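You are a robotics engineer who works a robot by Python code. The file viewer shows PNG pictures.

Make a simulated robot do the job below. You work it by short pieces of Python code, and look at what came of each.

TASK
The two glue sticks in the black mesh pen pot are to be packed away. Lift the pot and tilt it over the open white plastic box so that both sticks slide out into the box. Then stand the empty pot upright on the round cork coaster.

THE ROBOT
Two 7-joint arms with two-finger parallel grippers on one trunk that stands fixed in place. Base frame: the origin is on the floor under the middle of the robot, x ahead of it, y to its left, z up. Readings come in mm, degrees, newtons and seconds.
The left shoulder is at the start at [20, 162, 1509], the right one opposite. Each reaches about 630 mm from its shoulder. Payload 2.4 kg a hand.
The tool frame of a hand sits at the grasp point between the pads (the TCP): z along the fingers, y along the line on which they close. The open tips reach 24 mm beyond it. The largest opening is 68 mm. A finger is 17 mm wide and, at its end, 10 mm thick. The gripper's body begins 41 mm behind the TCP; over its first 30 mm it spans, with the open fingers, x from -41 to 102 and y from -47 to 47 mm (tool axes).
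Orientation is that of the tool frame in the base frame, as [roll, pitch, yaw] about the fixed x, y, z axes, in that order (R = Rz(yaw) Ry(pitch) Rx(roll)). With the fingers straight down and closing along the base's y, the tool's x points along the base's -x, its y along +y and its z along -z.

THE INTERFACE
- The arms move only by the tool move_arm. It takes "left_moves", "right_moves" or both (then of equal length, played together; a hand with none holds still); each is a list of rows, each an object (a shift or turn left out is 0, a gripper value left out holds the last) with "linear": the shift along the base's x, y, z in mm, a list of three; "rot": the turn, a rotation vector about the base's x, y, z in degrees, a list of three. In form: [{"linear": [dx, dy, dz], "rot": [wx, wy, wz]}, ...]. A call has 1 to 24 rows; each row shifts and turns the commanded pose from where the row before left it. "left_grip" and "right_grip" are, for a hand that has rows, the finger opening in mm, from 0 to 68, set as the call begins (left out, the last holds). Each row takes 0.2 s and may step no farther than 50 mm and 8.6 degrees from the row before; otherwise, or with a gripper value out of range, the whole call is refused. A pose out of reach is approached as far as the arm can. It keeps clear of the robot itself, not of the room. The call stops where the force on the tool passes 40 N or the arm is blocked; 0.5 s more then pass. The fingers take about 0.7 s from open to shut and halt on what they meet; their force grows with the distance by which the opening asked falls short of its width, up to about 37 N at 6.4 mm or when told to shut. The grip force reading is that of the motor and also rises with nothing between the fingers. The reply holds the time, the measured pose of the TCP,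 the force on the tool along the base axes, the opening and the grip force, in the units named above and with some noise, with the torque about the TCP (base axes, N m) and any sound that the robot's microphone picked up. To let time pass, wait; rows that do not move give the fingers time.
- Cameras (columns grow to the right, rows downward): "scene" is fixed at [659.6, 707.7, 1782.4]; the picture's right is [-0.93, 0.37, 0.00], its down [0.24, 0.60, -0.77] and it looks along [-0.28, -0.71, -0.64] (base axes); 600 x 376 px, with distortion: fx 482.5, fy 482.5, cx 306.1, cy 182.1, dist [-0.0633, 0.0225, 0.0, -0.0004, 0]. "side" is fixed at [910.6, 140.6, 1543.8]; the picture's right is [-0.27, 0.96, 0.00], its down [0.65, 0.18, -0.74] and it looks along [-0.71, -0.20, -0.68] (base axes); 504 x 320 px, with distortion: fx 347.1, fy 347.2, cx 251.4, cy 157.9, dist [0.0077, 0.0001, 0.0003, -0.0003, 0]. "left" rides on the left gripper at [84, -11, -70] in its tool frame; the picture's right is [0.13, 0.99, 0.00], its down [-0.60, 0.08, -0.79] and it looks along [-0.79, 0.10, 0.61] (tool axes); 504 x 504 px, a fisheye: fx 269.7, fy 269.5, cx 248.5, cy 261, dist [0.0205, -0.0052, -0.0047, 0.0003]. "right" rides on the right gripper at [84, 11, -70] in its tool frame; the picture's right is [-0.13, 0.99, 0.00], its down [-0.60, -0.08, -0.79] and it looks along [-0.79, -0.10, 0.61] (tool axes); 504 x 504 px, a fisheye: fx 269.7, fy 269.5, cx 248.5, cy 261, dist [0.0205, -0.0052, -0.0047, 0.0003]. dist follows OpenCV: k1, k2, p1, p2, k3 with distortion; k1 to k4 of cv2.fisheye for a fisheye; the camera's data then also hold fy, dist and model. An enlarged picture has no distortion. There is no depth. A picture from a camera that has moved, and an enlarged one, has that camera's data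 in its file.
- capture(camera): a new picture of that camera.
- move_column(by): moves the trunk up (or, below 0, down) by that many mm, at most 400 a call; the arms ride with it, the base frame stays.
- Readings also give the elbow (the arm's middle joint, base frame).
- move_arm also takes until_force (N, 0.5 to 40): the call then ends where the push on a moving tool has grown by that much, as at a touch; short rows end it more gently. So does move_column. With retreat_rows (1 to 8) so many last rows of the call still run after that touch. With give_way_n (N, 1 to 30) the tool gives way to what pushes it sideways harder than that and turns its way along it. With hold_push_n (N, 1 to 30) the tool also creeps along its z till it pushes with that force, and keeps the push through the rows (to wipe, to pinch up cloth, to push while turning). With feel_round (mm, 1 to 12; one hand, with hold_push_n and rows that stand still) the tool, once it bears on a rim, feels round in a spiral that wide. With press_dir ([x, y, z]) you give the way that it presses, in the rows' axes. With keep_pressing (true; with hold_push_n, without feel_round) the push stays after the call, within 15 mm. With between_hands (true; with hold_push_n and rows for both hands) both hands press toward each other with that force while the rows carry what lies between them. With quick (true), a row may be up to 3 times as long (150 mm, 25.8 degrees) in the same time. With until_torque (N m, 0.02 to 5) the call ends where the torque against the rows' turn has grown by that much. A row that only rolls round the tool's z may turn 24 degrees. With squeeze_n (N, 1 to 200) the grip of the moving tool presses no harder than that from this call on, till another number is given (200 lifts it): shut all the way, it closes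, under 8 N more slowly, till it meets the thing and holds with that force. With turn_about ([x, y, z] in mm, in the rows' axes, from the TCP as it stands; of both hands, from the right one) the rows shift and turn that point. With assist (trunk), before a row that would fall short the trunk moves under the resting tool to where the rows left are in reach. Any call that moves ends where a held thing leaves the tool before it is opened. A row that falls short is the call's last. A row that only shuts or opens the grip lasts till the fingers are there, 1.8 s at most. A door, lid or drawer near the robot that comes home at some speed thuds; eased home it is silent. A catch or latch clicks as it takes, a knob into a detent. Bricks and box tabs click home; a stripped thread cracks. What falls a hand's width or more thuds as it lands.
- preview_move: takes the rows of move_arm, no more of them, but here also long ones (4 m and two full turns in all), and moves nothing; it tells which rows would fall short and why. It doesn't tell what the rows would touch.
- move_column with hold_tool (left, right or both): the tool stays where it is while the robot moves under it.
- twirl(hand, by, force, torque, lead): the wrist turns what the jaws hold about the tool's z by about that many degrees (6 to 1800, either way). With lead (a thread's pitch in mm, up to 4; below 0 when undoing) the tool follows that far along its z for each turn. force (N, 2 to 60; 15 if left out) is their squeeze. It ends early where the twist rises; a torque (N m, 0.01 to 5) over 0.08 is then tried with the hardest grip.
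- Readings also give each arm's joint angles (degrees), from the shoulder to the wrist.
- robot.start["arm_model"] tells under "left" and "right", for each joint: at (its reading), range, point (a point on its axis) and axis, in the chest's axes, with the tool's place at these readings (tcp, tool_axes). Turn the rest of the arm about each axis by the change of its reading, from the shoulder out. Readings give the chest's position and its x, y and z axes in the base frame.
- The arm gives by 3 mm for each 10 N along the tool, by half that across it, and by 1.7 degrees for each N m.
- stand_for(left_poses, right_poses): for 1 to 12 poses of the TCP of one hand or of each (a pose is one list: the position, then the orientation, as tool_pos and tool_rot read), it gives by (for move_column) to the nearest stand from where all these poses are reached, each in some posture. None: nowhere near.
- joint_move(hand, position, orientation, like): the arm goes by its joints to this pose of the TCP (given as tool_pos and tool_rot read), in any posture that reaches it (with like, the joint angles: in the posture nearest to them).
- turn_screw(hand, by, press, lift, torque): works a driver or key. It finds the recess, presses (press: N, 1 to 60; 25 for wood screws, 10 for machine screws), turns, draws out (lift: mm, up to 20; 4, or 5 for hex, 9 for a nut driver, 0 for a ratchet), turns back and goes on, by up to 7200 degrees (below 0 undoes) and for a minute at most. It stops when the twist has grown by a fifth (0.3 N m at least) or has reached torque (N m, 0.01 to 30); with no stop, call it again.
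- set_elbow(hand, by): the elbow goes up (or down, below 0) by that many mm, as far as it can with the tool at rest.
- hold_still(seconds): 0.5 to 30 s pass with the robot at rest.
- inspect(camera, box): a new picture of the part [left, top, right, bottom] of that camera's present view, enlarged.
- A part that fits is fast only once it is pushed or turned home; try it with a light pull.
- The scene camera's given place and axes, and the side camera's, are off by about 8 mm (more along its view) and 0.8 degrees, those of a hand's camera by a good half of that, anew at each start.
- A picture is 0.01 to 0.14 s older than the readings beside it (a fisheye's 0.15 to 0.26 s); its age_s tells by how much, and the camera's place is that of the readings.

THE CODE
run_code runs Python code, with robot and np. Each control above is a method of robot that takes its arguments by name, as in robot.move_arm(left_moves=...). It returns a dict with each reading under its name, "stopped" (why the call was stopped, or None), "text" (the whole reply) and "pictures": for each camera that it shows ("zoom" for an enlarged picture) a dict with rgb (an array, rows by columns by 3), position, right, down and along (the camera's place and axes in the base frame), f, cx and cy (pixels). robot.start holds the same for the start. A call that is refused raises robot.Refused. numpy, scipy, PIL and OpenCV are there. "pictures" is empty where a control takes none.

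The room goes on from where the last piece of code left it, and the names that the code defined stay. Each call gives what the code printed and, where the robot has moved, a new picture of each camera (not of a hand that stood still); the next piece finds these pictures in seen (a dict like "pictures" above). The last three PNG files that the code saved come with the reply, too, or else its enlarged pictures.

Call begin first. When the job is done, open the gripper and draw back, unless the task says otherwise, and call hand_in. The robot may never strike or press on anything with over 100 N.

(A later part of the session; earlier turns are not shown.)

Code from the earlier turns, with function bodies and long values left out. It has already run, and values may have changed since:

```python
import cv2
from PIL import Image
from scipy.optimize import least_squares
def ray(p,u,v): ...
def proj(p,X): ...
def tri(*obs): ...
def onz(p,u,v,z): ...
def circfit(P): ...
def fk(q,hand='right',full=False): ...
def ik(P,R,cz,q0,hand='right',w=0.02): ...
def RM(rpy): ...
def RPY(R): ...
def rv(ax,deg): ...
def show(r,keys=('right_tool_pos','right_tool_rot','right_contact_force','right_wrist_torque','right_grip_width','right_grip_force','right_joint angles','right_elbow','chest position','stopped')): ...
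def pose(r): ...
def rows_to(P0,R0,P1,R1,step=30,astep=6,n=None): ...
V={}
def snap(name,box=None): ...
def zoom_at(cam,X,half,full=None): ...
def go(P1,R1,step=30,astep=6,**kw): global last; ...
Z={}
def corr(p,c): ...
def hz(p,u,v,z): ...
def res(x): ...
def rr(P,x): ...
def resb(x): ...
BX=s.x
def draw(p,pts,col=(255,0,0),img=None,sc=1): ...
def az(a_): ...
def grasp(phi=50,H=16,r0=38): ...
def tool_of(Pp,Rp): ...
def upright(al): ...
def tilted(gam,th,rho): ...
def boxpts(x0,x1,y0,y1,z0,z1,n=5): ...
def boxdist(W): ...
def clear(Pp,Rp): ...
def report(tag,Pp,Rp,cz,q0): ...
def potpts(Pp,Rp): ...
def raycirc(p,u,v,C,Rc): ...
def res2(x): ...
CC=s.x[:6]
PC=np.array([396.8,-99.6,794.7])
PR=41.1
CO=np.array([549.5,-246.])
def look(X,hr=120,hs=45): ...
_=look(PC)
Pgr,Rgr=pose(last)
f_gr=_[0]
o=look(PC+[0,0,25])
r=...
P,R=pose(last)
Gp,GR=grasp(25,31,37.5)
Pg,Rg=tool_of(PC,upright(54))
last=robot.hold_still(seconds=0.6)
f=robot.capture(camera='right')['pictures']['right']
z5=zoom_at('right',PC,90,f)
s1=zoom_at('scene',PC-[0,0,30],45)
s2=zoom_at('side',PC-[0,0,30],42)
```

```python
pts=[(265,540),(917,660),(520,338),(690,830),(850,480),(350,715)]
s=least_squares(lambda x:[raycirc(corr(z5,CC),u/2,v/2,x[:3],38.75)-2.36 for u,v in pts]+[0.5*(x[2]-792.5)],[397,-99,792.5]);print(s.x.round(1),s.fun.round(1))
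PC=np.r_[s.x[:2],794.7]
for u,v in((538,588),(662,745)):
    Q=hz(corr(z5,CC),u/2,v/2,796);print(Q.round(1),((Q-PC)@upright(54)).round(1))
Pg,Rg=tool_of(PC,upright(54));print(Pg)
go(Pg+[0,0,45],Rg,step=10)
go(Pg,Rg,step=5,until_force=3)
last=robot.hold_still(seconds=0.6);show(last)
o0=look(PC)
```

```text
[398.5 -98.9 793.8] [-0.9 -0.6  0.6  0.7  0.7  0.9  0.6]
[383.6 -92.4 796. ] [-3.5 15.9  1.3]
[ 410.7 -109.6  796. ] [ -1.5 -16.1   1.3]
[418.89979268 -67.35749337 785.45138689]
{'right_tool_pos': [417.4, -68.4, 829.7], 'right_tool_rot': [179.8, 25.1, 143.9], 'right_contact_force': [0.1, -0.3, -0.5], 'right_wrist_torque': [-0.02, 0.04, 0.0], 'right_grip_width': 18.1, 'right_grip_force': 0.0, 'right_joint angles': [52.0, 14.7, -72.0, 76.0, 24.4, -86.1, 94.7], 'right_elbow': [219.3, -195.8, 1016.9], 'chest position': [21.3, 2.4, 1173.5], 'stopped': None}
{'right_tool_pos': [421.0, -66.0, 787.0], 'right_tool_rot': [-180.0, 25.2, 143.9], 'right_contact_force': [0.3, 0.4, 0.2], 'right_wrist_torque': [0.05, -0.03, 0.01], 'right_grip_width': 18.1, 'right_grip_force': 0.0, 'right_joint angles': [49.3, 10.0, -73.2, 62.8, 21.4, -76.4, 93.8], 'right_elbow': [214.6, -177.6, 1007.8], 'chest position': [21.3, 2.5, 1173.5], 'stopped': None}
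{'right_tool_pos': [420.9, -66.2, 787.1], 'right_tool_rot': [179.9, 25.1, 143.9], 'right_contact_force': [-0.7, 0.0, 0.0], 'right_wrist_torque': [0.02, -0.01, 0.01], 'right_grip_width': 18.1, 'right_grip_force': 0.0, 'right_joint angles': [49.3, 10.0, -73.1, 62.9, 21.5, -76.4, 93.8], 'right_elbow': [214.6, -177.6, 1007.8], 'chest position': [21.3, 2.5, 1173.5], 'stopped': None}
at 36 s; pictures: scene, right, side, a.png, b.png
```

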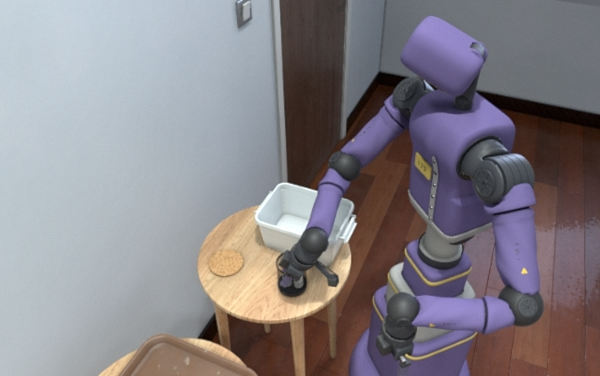

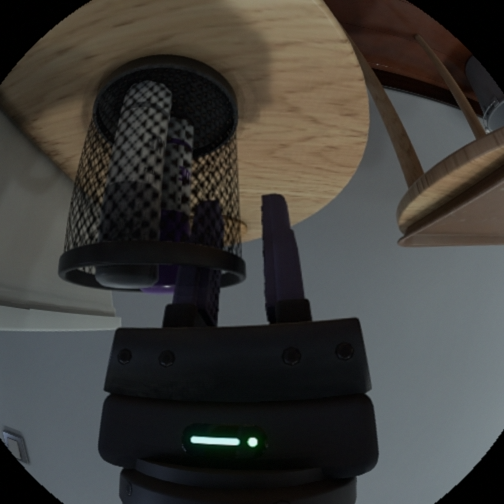

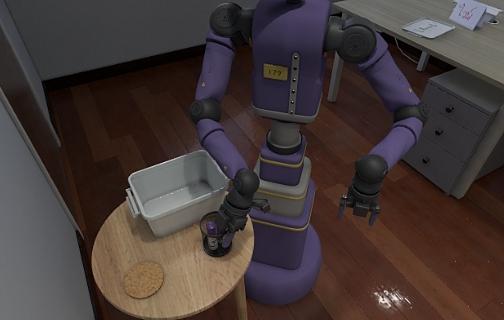

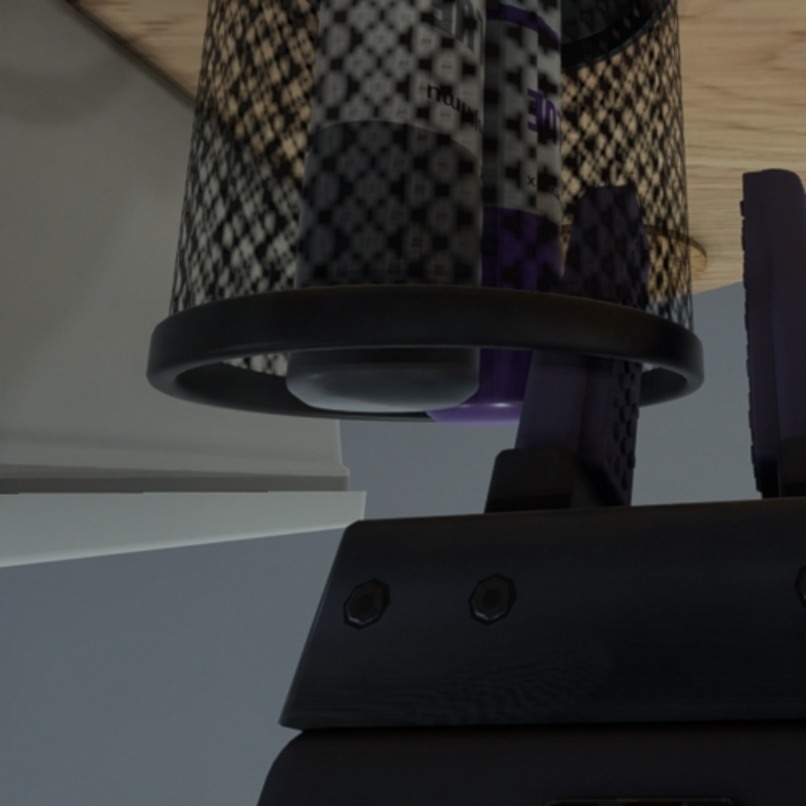

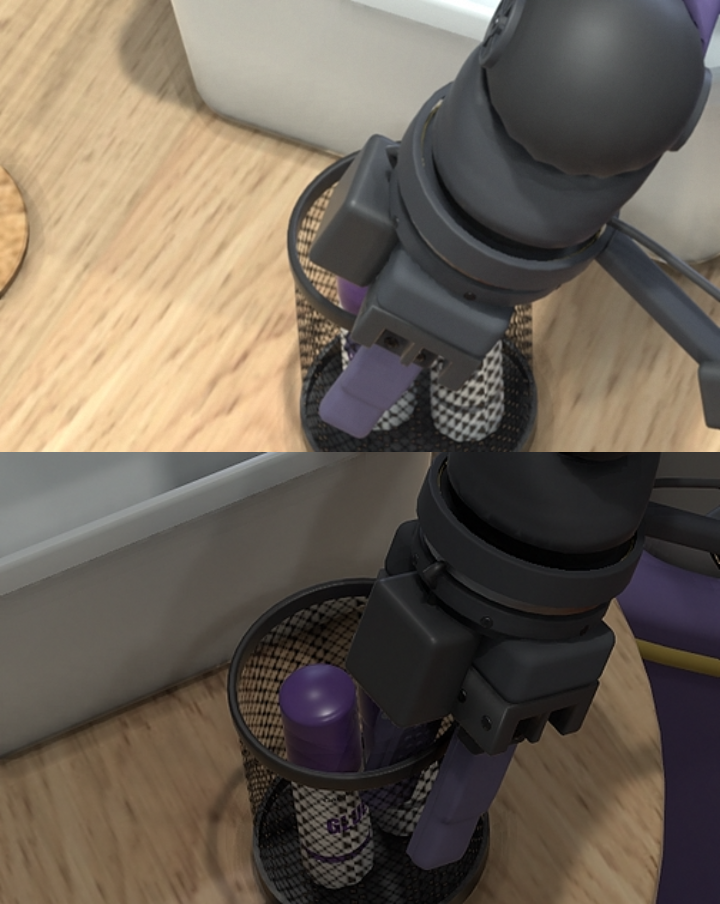

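```python
def brief(r): print(r['time'],r['right_tool_pos'],r['right_tool_rot'],'F',r.get('right_mean force') or r['right_contact_force'],'T',r['right_wrist_torque'],'w',r['right_grip_width'],r['right_grip_force'],r['stopped'],[l for l in r['text'].split('\n') if 'sound' in l.lower() or 'heard' in l.lower()])
last=robot.move_arm(right_moves=[{'linear':[-2,-1,-1.5]},{'linear':[0,0,0]}]);brief(last)
last=robot.move_arm(right_moves=[{'linear':[0,0,0]}]*6,right_grip=0,squeeze_n=200);brief(last)
last=robot.hold_still(seconds=1.5);brief(last)
Pgr,Rgr=pose(last)
fr=[robot.capture(camera='right')['pictures']['right']]
for dz in (2,3,4):
    last=robot.move_arm(right_moves=[{'linear':[0,0,dz/2]}]*2+[{'linear':[0,0,0]}]*5);brief(last)
    fr.append(last['pictures']['right'] if 'right' in last['pictures'] else robot.capture(camera='right')['pictures']['right'])
last=robot.hold_still(seconds=4);brief(last)
fr.append(robot.capture(camera='right')['pictures']['right'])
Image.fromarray(np.hstack([cv2.resize(f['rgb'][30:340,40:320],None,fx=1.4,fy=1.4) for f in fr])).save('a.png')
```

```text
36.7 [417.5, -67.5, 786.1] [179.9, 25.1, 143.9] F [0.8, -0.3, -0.3] T [0.04, 0.0, 0.01] w 18.1 0.0 None []
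38.5 [417.4, -66.5, 784.3] [179.9, 25.0, 143.9] F [-0.02, 0.25, -0.03] T [0.11, -0.03, 0.02] w 6.5 37.4 None []
40.0 [417.4, -66.5, 784.3] [179.9, 25.0, 143.9] F [-0.29, 0.2, 0.2] T [0.13, -0.02, 0.0] w 6.5 36.8 None []
41.5 [418.1, -67.9, 786.0] [179.9, 25.1, 144.0] F [0.0, 0.04, -1.49] T [0.03, -0.05, -0.01] w 6.5 37.4 None []
43.0 [417.6, -67.4, 788.3] [179.9, 25.1, 144.0] F [-0.16, -0.02, -1.9] T [0.09, -0.01, -0.03] w 6.5 36.8 None []
44.5 [417.8, -67.8, 793.4] [179.9, 25.1, 144.0] F [-0.15, -0.16, -2.07] T [0.04, -0.05, 0.02] w 6.5 37.2 None []
48.5 [417.8, -67.8, 793.4] [179.9, 25.1, 144.0] F [0.22, -0.06, -1.95] T [0.08, -0.05, -0.02] w 6.5 36.8 None []
at 49 s; pictures: scene, right, side, a.png
```

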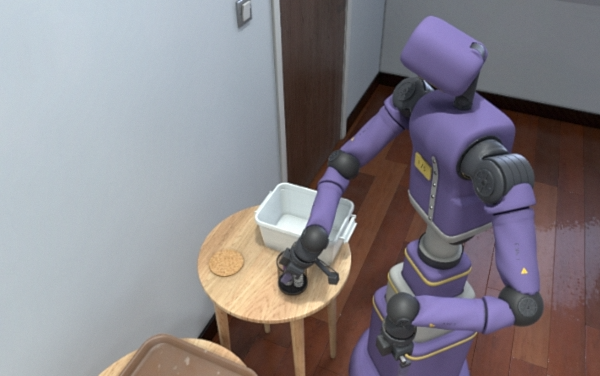

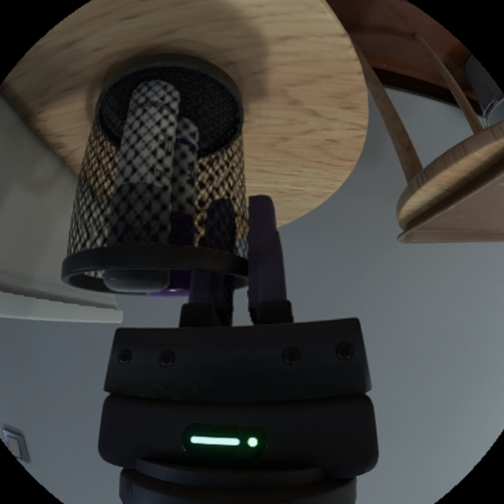

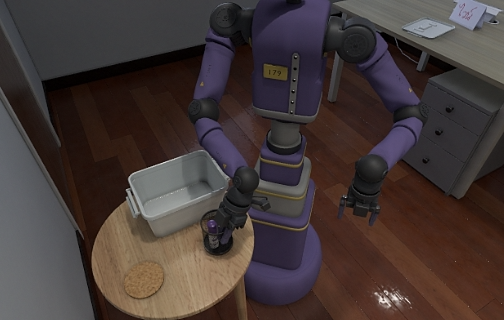

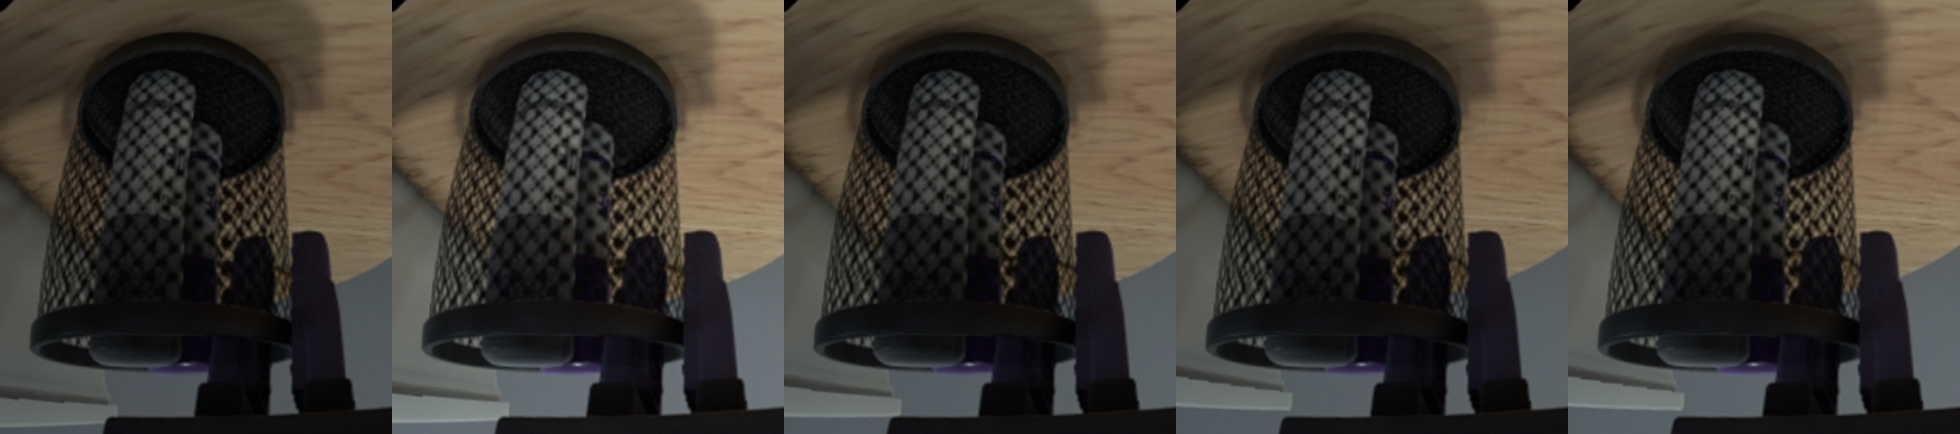

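```python
PCg=PC+np.array([0.,0,0]);Rp0=upright(54)
Gp=Rp0.T@(Pgr-PCg);GR=Rp0.T@Rgr;print(Gp.round(1));ref_pic=fr[-1]
def chest(cz):
    x=np.interp(cz,[1000,1174,1311,1509],[38,21.3,10.5,4.2]);pt=np.interp(cz,[1000,1174,1311,1509],[7,4.2,2,0.3])
    return np.array([x,1,cz]),rv([0,1,0],pt)
def ikw(P,R,cz,q0):
    c,Rc=chest(cz);q,e=ik(Rc.T@(P-c)+[4.2,0,cz],Rc.T@R,cz,q0)
    return q,e,fk(q,full=True)[2]@Rc.T+c
def pourpose(gam,th,rho,back,zl):
    Rp,l=tilted(gam,th,rho);lip=np.r_[BX[:2],zl]-back*az(gam);return lip-PR*l,Rp
for gam,back in((135.5,20),(160,20)):
  for rho in(15,35,55):
    q=np.array([15,40,-55,90,-20,-80,-80.])
    for th in(80,100,110,120,130,140):
        for zl in range(780,920,4):
            Pp,Rp=pourpose(gam,th,rho,back,zl)
            if min(clear(Pp,Rp))>=15:break
        P,R=tool_of(Pp,Rp);q,e,pts=ikw(P,R,1240,q)
        print(gam,rho,th,'lip',zl,'q',q.round(0),'e',round(e,1),'elb',pts[3].round(0),'wr',pts[5].round(0))
```

```text
[ 37.3   3.8 -10.4]
135.5 15 80 lip 848 q [ 13.  51. -54. 108. -16. -89. -87.] e 0.0 elb [  76. -334. 1079.] wr [ 222. -190.  993.]
135.5 15 100 lip 816 q [ 12.  40. -64.  89. -42. -94. -72.] e 0.0 elb [  73. -295. 1044.] wr [ 191. -161.  912.]
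135.5 15 110 lip 804 q [ 12.  32. -68.  75. -52. -97. -64.] e 0.0 elb [  76. -267. 1029.] wr [ 181. -151.  871.]
135.5 15 120 lip 832 q [  12.   31.  -70.   74.  -59. -106.  -63.] e 0.0 elb [  76. -264. 1027.] wr [ 175. -145.  868.]
135.5 15 130 lip 864 q [  12.   31.  -69.   75.  -68. -112.  -65.] e 0.0 elb [  74. -263. 1026.] wr [ 172. -142.  867.]
135.5 15 140 lip 900 q [   6.   29.  -58.   76.  -84. -112.  -70.] e 0.0 elb [  57. -259. 1021.] wr [ 174. -144.  871.]
135.5 35 80 lip 848 q [  20.   47.  -59.  104.  -15. -100. -106.] e 0.0 elb [  98. -320. 1072.] wr [ 242. -170.  993.]
135.5 35 100 lip 816 q [  18.   36.  -69.   86.  -38. -105.  -90.] e 0.0 elb [  96. -281. 1041.] wr [ 211. -140.  913.]
135.5 35 110 lip 804 q [  18.   28.  -73.   71.  -45. -107.  -82.] e 0.0 elb [  97. -251. 1027.] wr [ 201. -130.  872.]
135.5 35 120 lip 832 q [  14.   26.  -68.   70.  -58. -112.  -83.] e 0.0 elb [  86. -244. 1021.] wr [ 195. -124.  868.]
135.5 35 130 lip 864 q [   8.   23.  -56.   70.  -77. -112.  -87.] e 0.0 elb [  67. -234. 1013.] wr [ 192. -121.  868.]
135.5 35 140 lip 900 q [   4.   21.  -47.   72.  -93. -112.  -89.] e 0.0 elb [  53. -227. 1009.] wr [ 194. -123.  872.]
135.5 55 80 lip 848 q [  27.   42.  -65.   98.  -17. -108. -123.] e 0.0 elb [ 121. -303. 1067.] wr [ 260. -150.  984.]
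135.5 55 100 lip 816 q [  23.   30.  -73.   77.  -37. -112. -108.] e 0.0 elb [ 116. -258. 1036.] wr [ 232. -122.  904.]
135.5 55 110 lip 812 q [  19.   22.  -68.   64.  -50. -112. -103.] e 0.0 elb [ 105. -228. 1021.] wr [ 222. -113.  871.]
135.5 55 120 lip 840 q [  12.   18.  -54.   64.  -71. -112. -106.] e 0.0 elb [  83. -214. 1011.] wr [ 217. -107.  869.]
135.5 55 130 lip 872 q [   7.   14.  -44.   65.  -89. -112. -107.] e 0.0 elb [  68. -203. 1005.] wr [ 215. -106.  869.]
135.5 55 140 lip 912 q [   4.   13.  -36.   69. -104. -112. -109.] e 0.0 elb [  57. -198. 1003.] wr [ 218. -108.  878.]
160 15 80 lip 848 q [ 14.  61. -59. 109. -20. -65. -91.] e 0.0 elb [  70. -360. 1110.] wr [ 206. -229.  993.]
160 15 100 lip 812 q [  9.  50. -67.  90. -55. -72. -67.] e 0.0 elb [  61. -327. 1068.] wr [ 166. -215.  908.]
160 15 110 lip 808 q [  8.  44. -69.  80. -66. -79. -57.] e 0.0 elb [  59. -308. 1051.] wr [ 152. -210.  875.]
160 15 120 lip 832 q [  8.  42. -70.  78. -74. -87. -54.] e 0.0 elb [  56. -304. 1048.] wr [ 144. -207.  868.]
160 15 130 lip 860 q [  7.  42. -70.  76. -81. -95. -52.] e 0.0 elb [  55. -301. 1045.] wr [ 141. -205.  863.]
160 15 140 lip 896 q [   7.   42.  -70.   78.  -87. -103.  -53.] e 0.0 elb [  56. -303. 1047.] wr [ 143. -206.  867.]
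160 35 80 lip 848 q [  19.   57.  -63.  109.  -21.  -78. -111.] e 0.0 elb [  85. -348. 1098.] wr [ 216. -202.  993.]
160 35 100 lip 812 q [ 14.  46. -72.  90. -51. -84. -88.] e 0.0 elb [  75. -315. 1061.] wr [ 175. -187.  909.]
160 35 110 lip 804 q [ 13.  39. -74.  78. -61. -90. -78.] e 0.0 elb [  74. -293. 1043.] wr [ 162. -183.  872.]
160 35 120 lip 832 q [ 12.  39. -75.  78. -68. -98. -75.] e 0.0 elb [  70. -292. 1042.] wr [ 153. -179.  868.]
160 35 130 lip 868 q [  12.   40.  -75.   80.  -75. -106.  -75.] e 0.0 elb [  69. -295. 1043.] wr [ 150. -178.  872.]
160 35 140 lip 904 q [  11.   40.  -73.   81.  -83. -112.  -76.] e 0.0 elb [  67. -297. 1044.] wr [ 152. -179.  876.]
160 55 80 lip 848 q [  24.   51.  -69.  106.  -25.  -89. -128.] e 0.0 elb [ 101. -332. 1086.] wr [ 223. -176.  984.]
160 55 100 lip 812 q [  19.   41.  -77.   86.  -49.  -95. -106.] e 0.0 elb [  93. -296. 1051.] wr [ 186. -162.  900.]
160 55 110 lip 812 q [  18.   36.  -79.   76.  -57. -101.  -98.] e 0.0 elb [  90. -278. 1038.] wr [ 174. -158.  871.]
160 55 120 lip 840 q [  17.   35.  -80.   76.  -64. -109.  -96.] e 0.0 elb [  88. -277. 1037.] wr [ 167. -155.  869.]
160 55 130 lip 872 q [  12.   34.  -72.   77.  -77. -112.  -96.] e 0.0 elb [  74. -275. 1032.] wr [ 165. -155.  869.]
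160 55 140 lip 908 q [   6.   33.  -61.   78.  -92. -112.  -97.] e 0.0 elb [  56. -271. 1027.] wr [ 168. -156.  874.]
at 49 s; pictures: none, as the robot has not moved
```

```python
def pot_of(P,R):
    Rp=R@GR.T;return P-Rp@Gp,Rp
def path_rows(poses,step=15,astep=5):
    P,R=pose(last);rows=[]
    for Pp,Rp in poses:
        P1,R1=tool_of(Pp,Rp);rows+=rows_to(P,R,P1,R1,step,astep);P,R=P1,R1
    return rows
def run_rows(rows,**kw):
    global last
    for i in range(0,len(rows),24):
        last=robot.move_arm(right_moves=rows[i:i+24],**kw);brief(last)
        if last['stopped'] or last['right_grip_force']<20: break
    print(last['right_joint angles'],last['right_elbow'],last['chest position'])
P,R=pose(last)
run_rows(rows_to(P,R,P+[0,0,50],R,step=8))
last=robot.move_column(by=88);brief(last);print(last['chest position'])
GAM,RHO=145,35
Pp0,Rp_=pot_of(*pose(last));print(Pp0,clear(Pp0,Rp_))
Pp1,Rp1=pourpose(GAM,0,RHO,-20,940);al1=np.degrees(np.arctan2(Rp1[1,0],Rp1[0,0]))%360;print(Pp1,al1)
turn=[(Pp0+(Pp1-Pp0)*min(1,t*1.3),upright(54+(al1-54)*t)) for t in np.linspace(0,1,10)[1:]]
print([clear(*p) for p in turn])
print(robot.preview_move(right_moves=path_rows(turn,200,30))['text'])
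```

```text
50.3 [417.1, -69.0, 844.1] [180.0, 25.0, 143.9] F [0.5, 0.1, -1.7] T [0.05, -0.04, -0.01] w 6.5 36.9 None []
[53.3, 15.6, -71.6, 78.8, 25.7, -88.8, 94.8] [221.0, -205.3, 1024.2] [21.5, 2.2, 1173.5]
51.9 [417.9, -65.8, 931.4] [180.0, 25.0, 143.9] F [0.3, -0.6, -2.3] T [0.07, -0.01, 0.02] w 6.5 37.6 None []
[14.2, 2.4, 1261.2]
[399.02441534 -98.18951985 941.85899924] (np.float64(133.0), np.float64(47.4))
[ 319.55360645 -258.47814173  940.        ] 270.0
[(np.float64(114.2), np.float64(30.5)), (np.float64(98.5), np.float64(26.8)), (np.float64(90.4), np.float64(26.6)), (np.float64(90.9), np.float64(26.3)), (np.float64(100.1), np.float64(26.0)), (np.float64(106.3), np.float64(29.9)), (np.float64(93.8), np.float64(45.7)), (np.float64(95.2), np.float64(45.8)), (np.float64(100.7), np.float64(45.6))]
every row is in reach
at 52 s; pictures: scene, right, left, side
```

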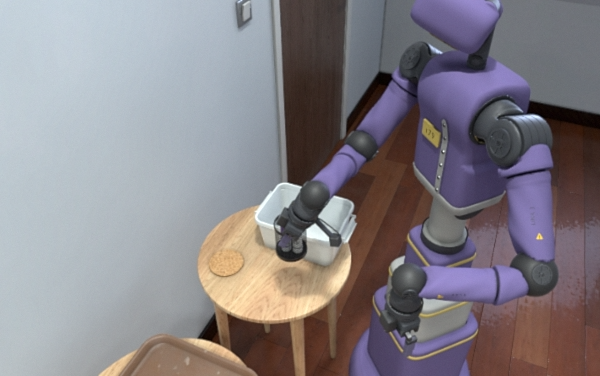

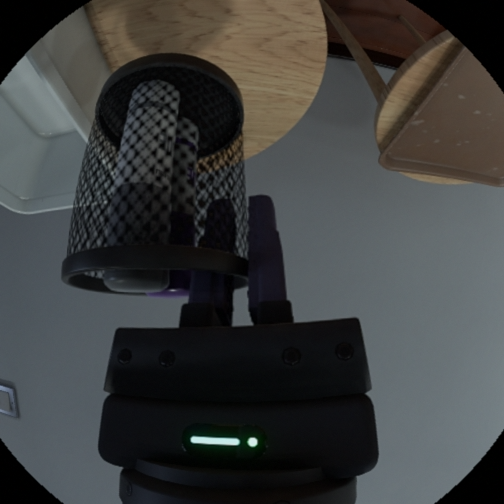

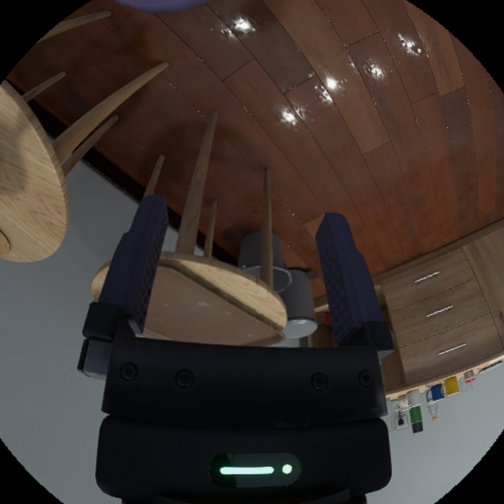

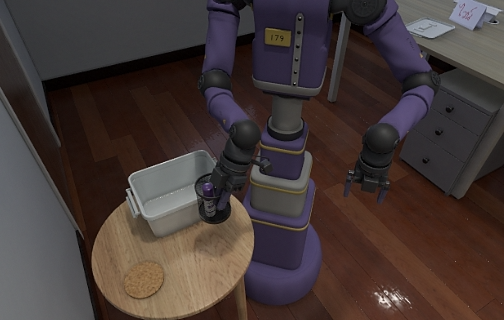

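```python
s=least_squares(resb,BX,loss='soft_l1');print(s.x.round(1));BX=s.x
zz=Z['v4'];print('rim corner',tri((corr(zz,CC),581/2,912/2),(corr(V['v3'],CC),282,258),(corr(z5,CC),0,0))[0] if False else hz(corr(zz,CC),581/2,912/2,815))
o,d=ray(corr(zz,CC),150,478);  # a point on the rim's top edge, seen edge-on
for t in np.arange(90,260,10):
    Q=o+t*d
    if abs(rr(Q,BX)[0])<12: print(Q.round(1),rr(Q,BX).round(1))
turn=[(p+[0,0,6],r_) for p,r_ in turn]
run_rows(path_rows(turn,12,5))
```

```text
[ 301.7 -245.1  134.9  123.6   92.7   28.3  815.3]
rim corner [ 513.79706317 -442.18802866  815.        ]
[ 351.3 -154.7  821.1] [6.2]
[ 352.2 -164.6  821.2] [-0.1]
[ 353.2 -174.6  821.2] [-6.4]
57.8 [307.7, -208.1, 935.5] [179.9, 24.7, -100.6] F [-0.5, -0.4, -2.3] T [0.04, 0.08, -0.01] w 6.5 36.8 None []
62.9 [323.6, -297.1, 935.2] [-179.7, 25.2, -0.1] F [0.0, -0.7, -1.2] T [-0.12, 0.02, -0.01] w 6.5 36.6 None []
[51.2, 45.3, -59.6, 61.4, 71.1, -100.6, -168.7] [175.4, -316.6, 1149.8] [14.1, -0.7, 1262.2]
at 63 s; pictures: scene, right, side
```

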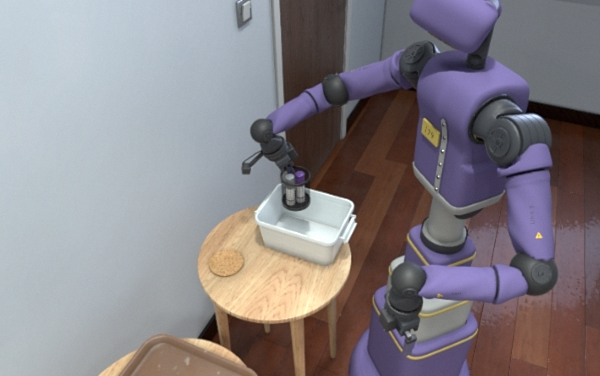

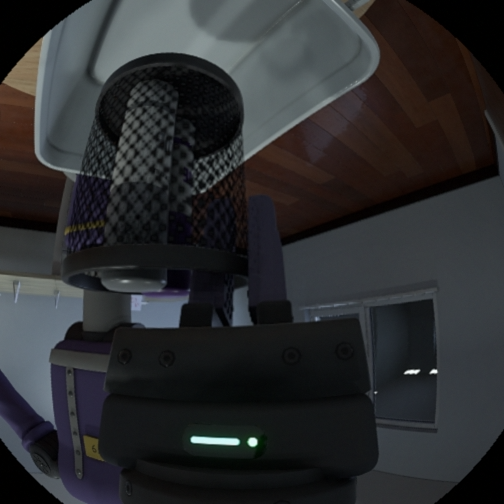

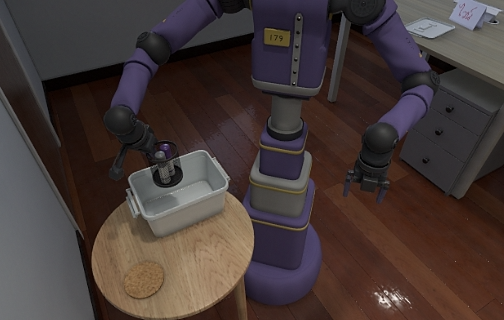

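```python
RIMZ=822
def boxdist(W):
    d=rr(W,BX);dz=W[:,2]-RIMZ
    inset=np.clip((RIMZ-W[:,2])/122,0,1)*14
    dh=np.maximum(np.maximum(d,-d-10-inset),0)
    D=np.hypot(dh,np.maximum(dz,0))
    c,s_=np.cos(np.radians(BX[2])),np.sin(np.radians(BX[2]));Q=W[:,:2]-BX[:2]
    a_=np.abs(Q@[c,s_]);b_=np.abs(Q@[-s_,c])
    Dh=np.sqrt(np.maximum(np.abs(a_-138)-14,0)**2+np.maximum(b_-55,0)**2+np.maximum(W[:,2]-RIMZ,0)**2)
    return np.minimum(D,Dh).min()
def pp(th):
    back=np.interp(th,[0,60,90,140],[-20,0,10,15])
    zl=np.interp(th,[0,30,60,85,100,108,115,120,130,140],[946,925,890,856,826,812,824,840,874,910])
    return pourpose(GAM,th,RHO,back,zl)
for th in (15,30,45,60,75,85,95,100,105,108,112,115,120,125,130,135,140): print(th,clear(*pp(th)),tool_of(*pp(th))[0].round(0))
print(robot.preview_move(right_moves=path_rows([pp(t) for t in (15,30,45,60,75,85,100,108,115,120,130,140)],200,30))['text'])
```

```text
15 (np.float64(106.0), np.float64(43.1)) [ 327. -298.  942.]
30 (np.float64(113.6), np.float64(44.8)) [ 328. -298.  949.]
45 (np.float64(111.5), np.float64(41.2)) [ 325. -296.  947.]
60 (np.float64(109.8), np.float64(32.2)) [ 320. -292.  942.]
75 (np.float64(103.0), np.float64(25.3)) [ 312. -287.  930.]
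85 (np.float64(94.9), np.float64(25.8)) [ 305. -282.  920.]
95 (np.float64(61.8), np.float64(22.7)) [ 298. -277.  902.]
100 (np.float64(44.4), np.float64(21.5)) [ 293. -274.  892.]
105 (np.float64(30.1), np.float64(21.6)) [ 289. -271.  883.]
108 (np.float64(23.6), np.float64(21.8)) [ 287. -269.  878.]
112 (np.float64(20.7), np.float64(35.1)) [ 283. -267.  884.]
115 (np.float64(17.1), np.float64(44.4)) [ 281. -265.  888.]
120 (np.float64(18.6), np.float64(58.3)) [ 277. -262.  902.]
125 (np.float64(20.9), np.float64(68.9)) [ 273. -259.  917.]
130 (np.float64(21.6), np.float64(80.5)) [ 269. -257.  931.]
135 (np.float64(22.9), np.float64(94.1)) [ 265. -254.  946.]
140 (np.float64(23.1), np.float64(108.7)) [ 262. -252.  960.]
every row is in reach
at 63 s; pictures: scene, side
```

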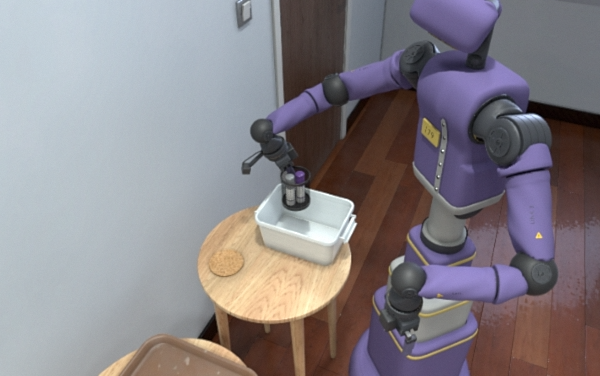

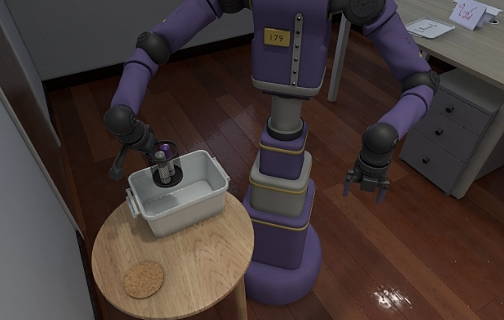

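```python
run_rows(path_rows([pp(t) for t in (15,30,45,60,75,85)],10,3.8))
last=robot.hold_still(seconds=1);brief(last)
o=look(pp(85)[0]-[0,0,30],hr=150,hs=75)
```

```text
68.6 [305.7, -283.5, 921.3] [125.9, -44.3, 12.2] F [-0.8, -0.4, -2.3] T [-0.02, 0.1, 0.01] w 6.5 37.0 None []
[28.9, 50.4, -81.2, 105.1, -18.6, -99.3, -94.9] [110.6, -328.9, 1108.0] [13.3, -0.0, 1260.2]
69.6 [305.6, -283.4, 921.4] [126.1, -44.2, 12.3] F [0.19, -0.15, -1.68] T [-0.05, 0.09, 0.0] w 6.5 37.3 None []
at 70 s; pictures: scene, right, side, a.png, b.png
```

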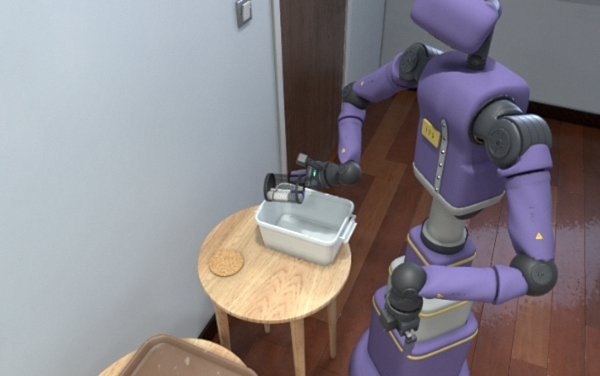

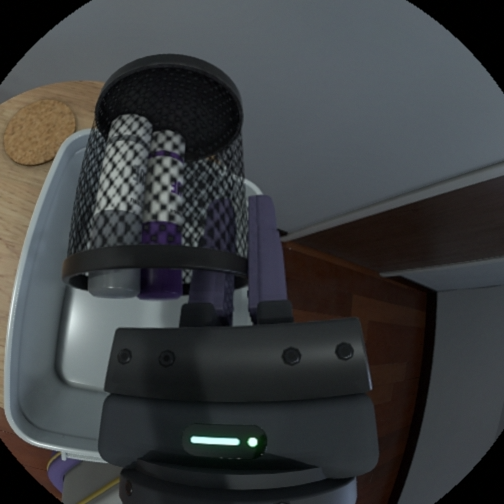

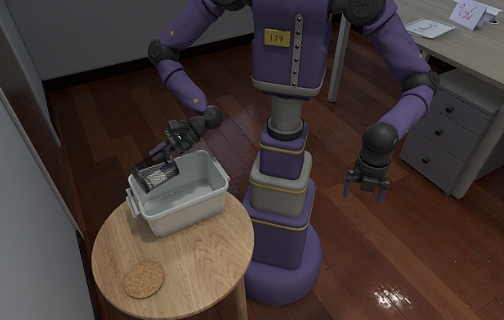

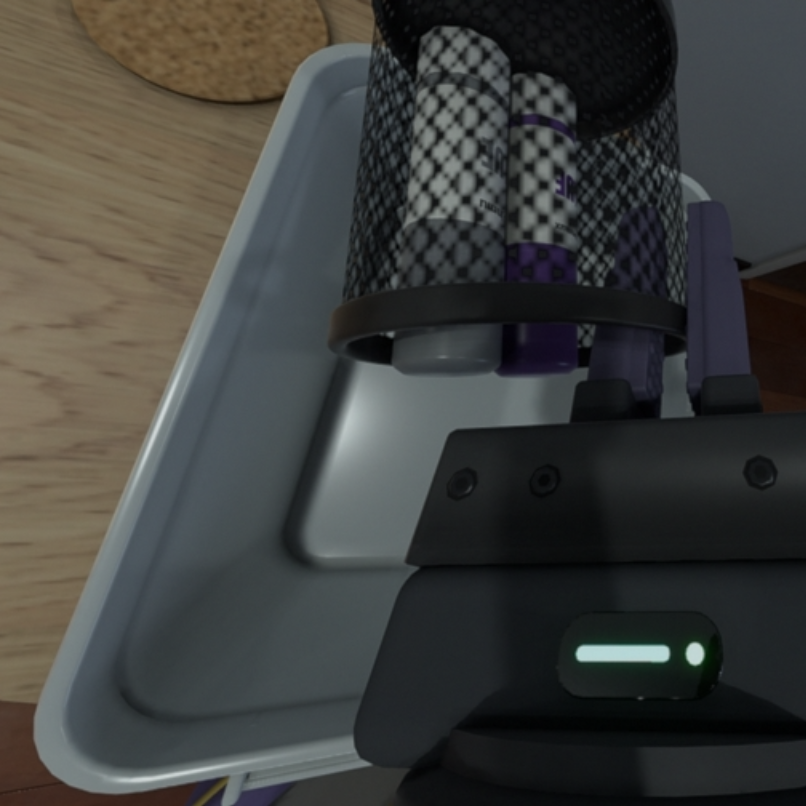

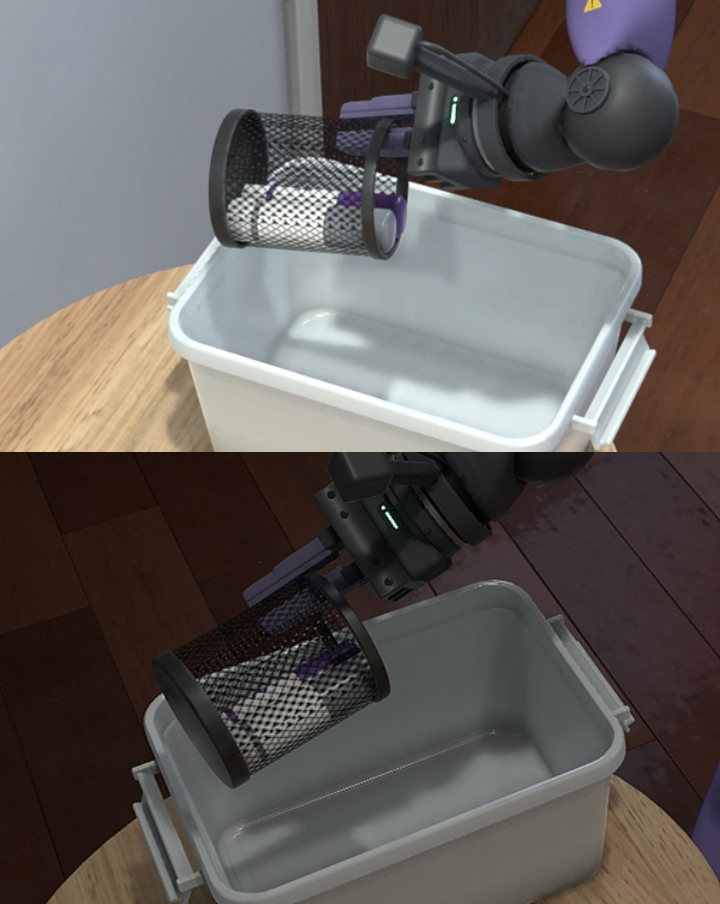

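```python
run_rows(path_rows([pp(t) for t in (95,100,105,108,110)],5,1.8))
last=robot.hold_still(seconds=2);brief(last);print(last['text'][-300:])
o=look(pp(110)[0]-[0,0,30],hr=150,hs=75)
```

```text
73.1 [283.8, -266.4, 878.5] [91.1, -57.8, 40.2] F [-0.2, -0.5, -1.1] T [-0.01, 0.04, 0.05] w 6.5 36.9 None ['heard: thud']
[21.5, 31.2, -87.8, 71.4, -41.8, -106.9, -74.1] [103.1, -263.9, 1057.3] [12.9, 0.5, 1260.2]
75.2 [284.0, -266.4, 878.5] [91.2, -57.8, 40.1] F [0.06, 0.16, -1.1] T [0.0, 0.11, 0.0] w 6.5 36.8 None []
: 6.5
right_grip_force: 36.8
right_joint angles: [21.6, 31.2, -87.8, 71.4, -41.8, -106.8, -74.2]
right_elbow: [103.1, -263.9, 1057.3]
trunk travel left (down, up): [-475.0, 375.0]
chest position: [12.2, -0.1, 1259.8]
chest axes: [[0.9992, 0.0, -0.0403], [0.0, 1.0, -0.0004], [0.0403, 0.0004, 0.9992]]
at 75 s; pictures: scene, right, side, a.png, b.png
```

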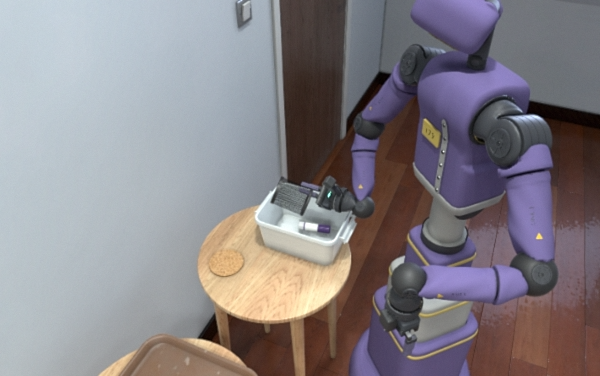

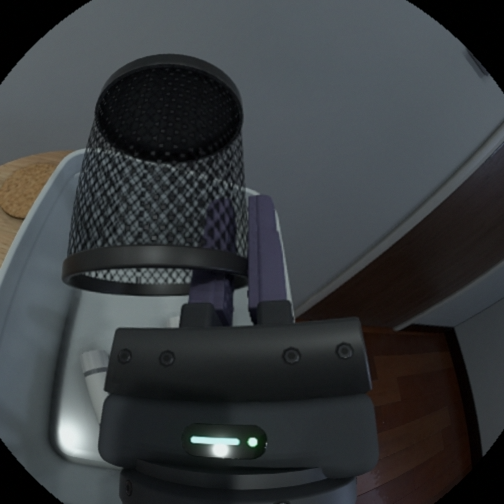

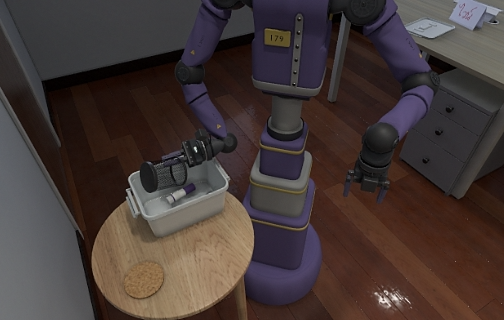

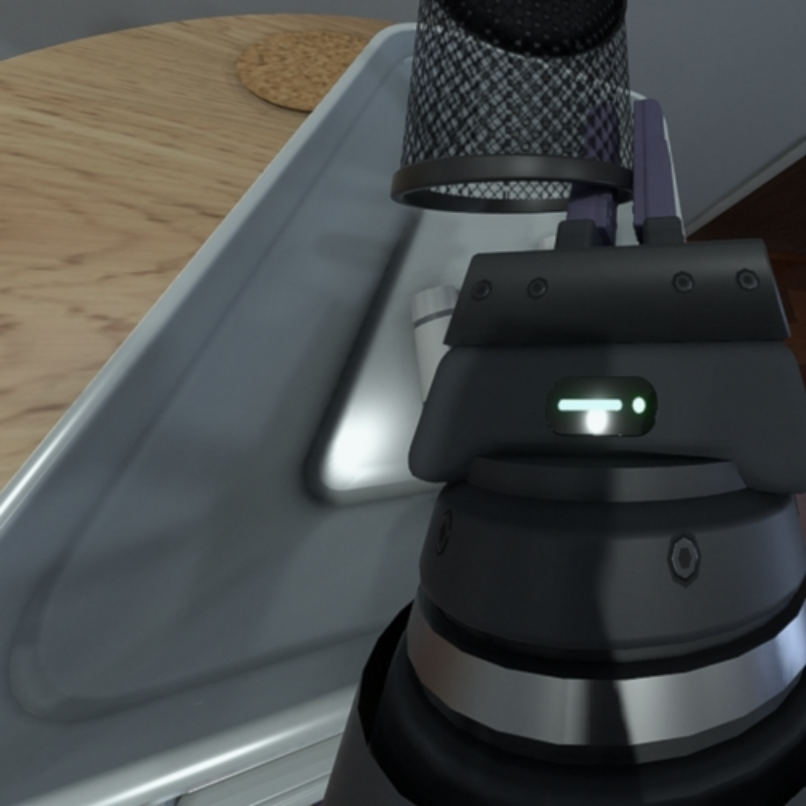

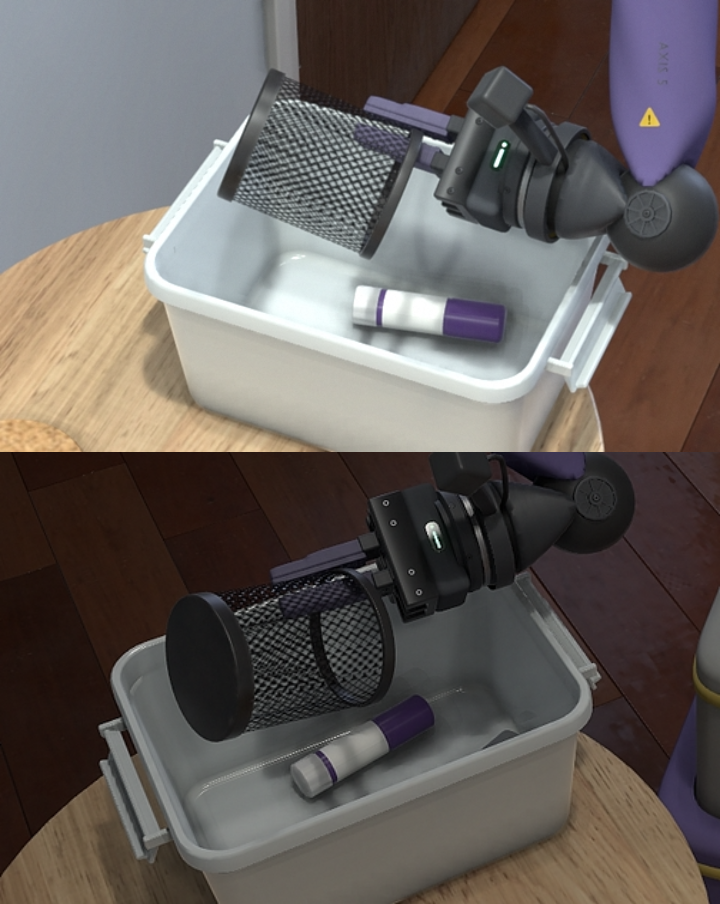

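```python
run_rows(path_rows([pp(t) for t in (105,100,95,85,75,60,45,30,15,0)],12,5))
Pa=pp(0)[0];Pb=np.array([430,-170,946.])
back=[(Pa+(Pb-Pa)*max(0,(t-0.4)/0.6),upright(270+(85-270)*t)) for t in np.linspace(0,1,10)[1:]]
print([clear(*p) for p in back])
t=robot.preview_move(right_moves=path_rows(back,200,30))['text'];print(t)
Image.fromarray(zoom_at('side',np.r_[BX[:2],750],70)['rgb']).save('b.png')
```

```text
80.4 [329.8, -298.0, 941.8] [171.0, 12.6, -3.2] F [0.1, -0.7, -0.7] T [-0.03, 0.01, 0.02] w 6.5 37.0 None []
81.3 [323.6, -294.1, 936.0] [179.8, 25.0, -0.2] F [0.0, -0.1, -0.6] T [-0.06, -0.02, 0.02] w 6.5 36.8 None []
[51.4, 46.0, -60.3, 63.3, 71.6, -100.7, -167.1] [178.4, -319.0, 1149.4] [15.2, -0.5, 1260.5]
[(np.float64(94.8), np.float64(44.7)), (np.float64(92.8), np.float64(44.7)), (np.float64(93.4), np.float64(44.6)), (np.float64(101.3), np.float64(36.6)), (np.float64(102.9), np.float64(24.5)), (np.float64(90.7), np.float64(24.5)), (np.float64(88.0), np.float64(24.5)), (np.float64(93.7), np.float64(24.5)), (np.float64(108.4), np.float64(26.3))]
every row is in reach
at 81 s; pictures: scene, right, side, b.png
```

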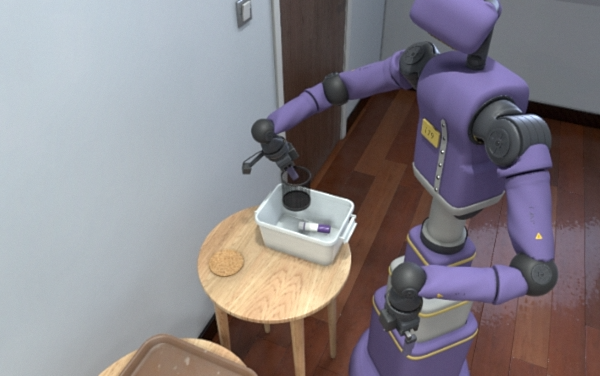

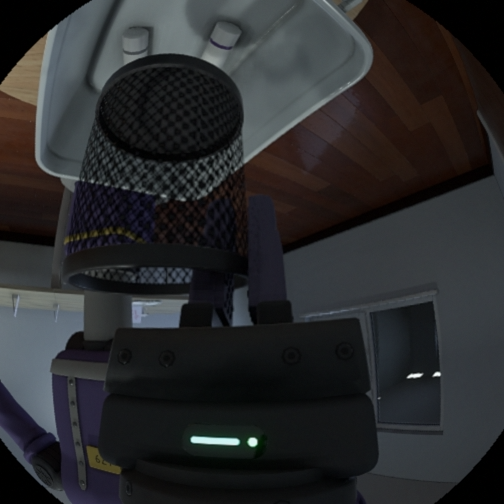

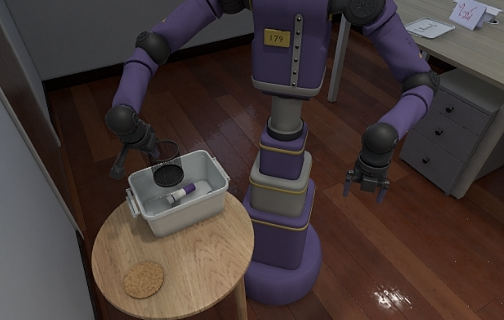

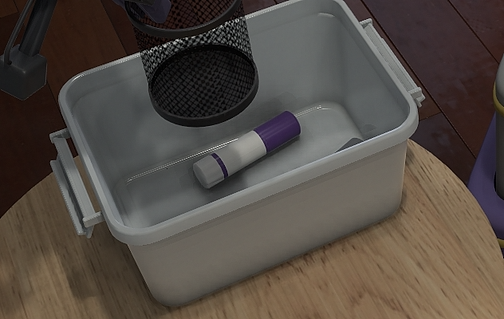

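```python
run_rows(path_rows(back,14,5.5))
q0=np.array(last['right_joint angles'])
for al in (75,82,88):
  for cz in (1100,1070,1040,1010):
    out=[]
    for zr in (840,799):
        Pp=np.r_[CO,zr];Rp=upright(al);P,R=tool_of(Pp,Rp);q,e,pts=ikw(P,R,cz,q0)
        out.append((q.round(0).tolist(),round(e,1),pts[3].round(0).tolist()))
    print(al,cz,clear(Pp,Rp),out)
```

```text
86.5 [332.8, -203.3, 938.2] [179.6, 25.2, -123.8] F [-0.9, -0.7, -1.8] T [0.0, 0.04, -0.05] w 6.5 36.5 None []
89.3 [428.3, -132.5, 936.3] [179.8, 25.3, 175.1] F [0.1, 0.2, -0.8] T [0.02, -0.02, 0.01] w 6.5 37.4 None []
[35.3, 25.5, -43.9, 87.2, 23.1, -77.2, 43.3] [164.4, -246.2, 1086.7] [13.6, 1.4, 1262.2]
75 1100 (np.float64(34.4), np.float64(66.7)) [([70.0, 12.0, -38.0, 26.0, 30.0, -62.0, 23.0], np.float64(0.1), [268.0, -193.0, 1018.0]), ([71.0, 8.0, -44.0, 13.0, 35.0, -50.0, 20.0], np.float64(8.0), [270.0, -176.0, 1016.0])]
75 1070 (np.float64(34.4), np.float64(66.7)) [([69.0, 16.0, -38.0, 40.0, 30.0, -72.0, 26.0], np.float64(0.0), [266.0, -211.0, 983.0]), ([70.0, 12.0, -39.0, 26.0, 30.0, -61.0, 23.0], np.float64(0.1), [270.0, -193.0, 983.0])]
75 1040 (np.float64(34.4), np.float64(66.7)) [([71.0, 18.0, -37.0, 47.0, 31.0, -79.0, 27.0], np.float64(0.0), [268.0, -221.0, 958.0]), ([68.0, 16.0, -38.0, 40.0, 30.0, -70.0, 26.0], np.float64(0.0), [266.0, -212.0, 947.0])]
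75 1010 (np.float64(34.4), np.float64(66.7)) [([73.0, 20.0, -37.0, 52.0, 31.0, -84.0, 28.0], np.float64(0.0), [273.0, -226.0, 936.0]), ([69.0, 19.0, -37.0, 48.0, 30.0, -78.0, 28.0], np.float64(0.0), [268.0, -222.0, 921.0])]
82 1100 (np.float64(18.9), np.float64(66.4)) [([67.0, 15.0, -38.0, 35.0, 33.0, -65.0, 17.0], np.float64(0.1), [261.0, -209.0, 1005.0]), ([70.0, 9.0, -39.0, 13.0, 36.0, -50.0, 10.0], np.float64(3.5), [269.0, -181.0, 1015.0])]
82 1070 (np.float64(18.9), np.float64(66.4)) [([67.0, 19.0, -37.0, 45.0, 33.0, -72.0, 19.0], np.float64(0.0), [260.0, -222.0, 976.0]), ([66.0, 15.0, -38.0, 35.0, 33.0, -63.0, 17.0], np.float64(0.1), [261.0, -208.0, 970.0])]
82 1040 (np.float64(18.9), np.float64(66.4)) [([69.0, 21.0, -37.0, 52.0, 34.0, -79.0, 21.0], np.float64(0.0), [263.0, -231.0, 952.0]), ([66.0, 19.0, -38.0, 46.0, 33.0, -71.0, 20.0], np.float64(0.0), [260.0, -223.0, 940.0])]
82 1010 (np.float64(18.9), np.float64(66.4)) [([71.0, 22.0, -36.0, 56.0, 35.0, -85.0, 22.0], np.float64(0.0), [268.0, -236.0, 931.0]), ([67.0, 21.0, -37.0, 52.0, 34.0, -78.0, 21.0], np.float64(0.0), [263.0, -232.0, 915.0])]
88 1100 (np.float64(5.8), np.float64(66.6)) [([65.0, 18.0, -37.0, 39.0, 36.0, -66.0, 10.0], np.float64(0.0), [256.0, -218.0, 999.0]), ([69.0, 10.0, -35.0, 16.0, 36.0, -51.0, 2.0], np.float64(0.5), [267.0, -188.0, 1012.0])]
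88 1070 (np.float64(5.8), np.float64(66.6)) [([66.0, 21.0, -37.0, 48.0, 36.0, -73.0, 13.0], np.float64(0.0), [256.0, -230.0, 972.0]), ([64.0, 18.0, -37.0, 39.0, 36.0, -64.0, 11.0], np.float64(0.0), [256.0, -218.0, 964.0])]
88 1040 (np.float64(5.8), np.float64(66.6)) [([68.0, 23.0, -36.0, 54.0, 37.0, -79.0, 15.0], np.float64(0.0), [259.0, -238.0, 948.0]), ([65.0, 21.0, -37.0, 49.0, 36.0, -71.0, 14.0], np.float64(0.0), [256.0, -231.0, 936.0])]
88 1010 (np.float64(5.8), np.float64(66.6)) [([70.0, 24.0, -35.0, 58.0, 38.0, -84.0, 16.0], np.float64(0.0), [264.0, -243.0, 928.0]), ([66.0, 23.0, -36.0, 55.0, 37.0, -78.0, 15.0], np.float64(0.0), [259.0, -239.0, 912.0])]
at 89 s; pictures: scene, right, side
```

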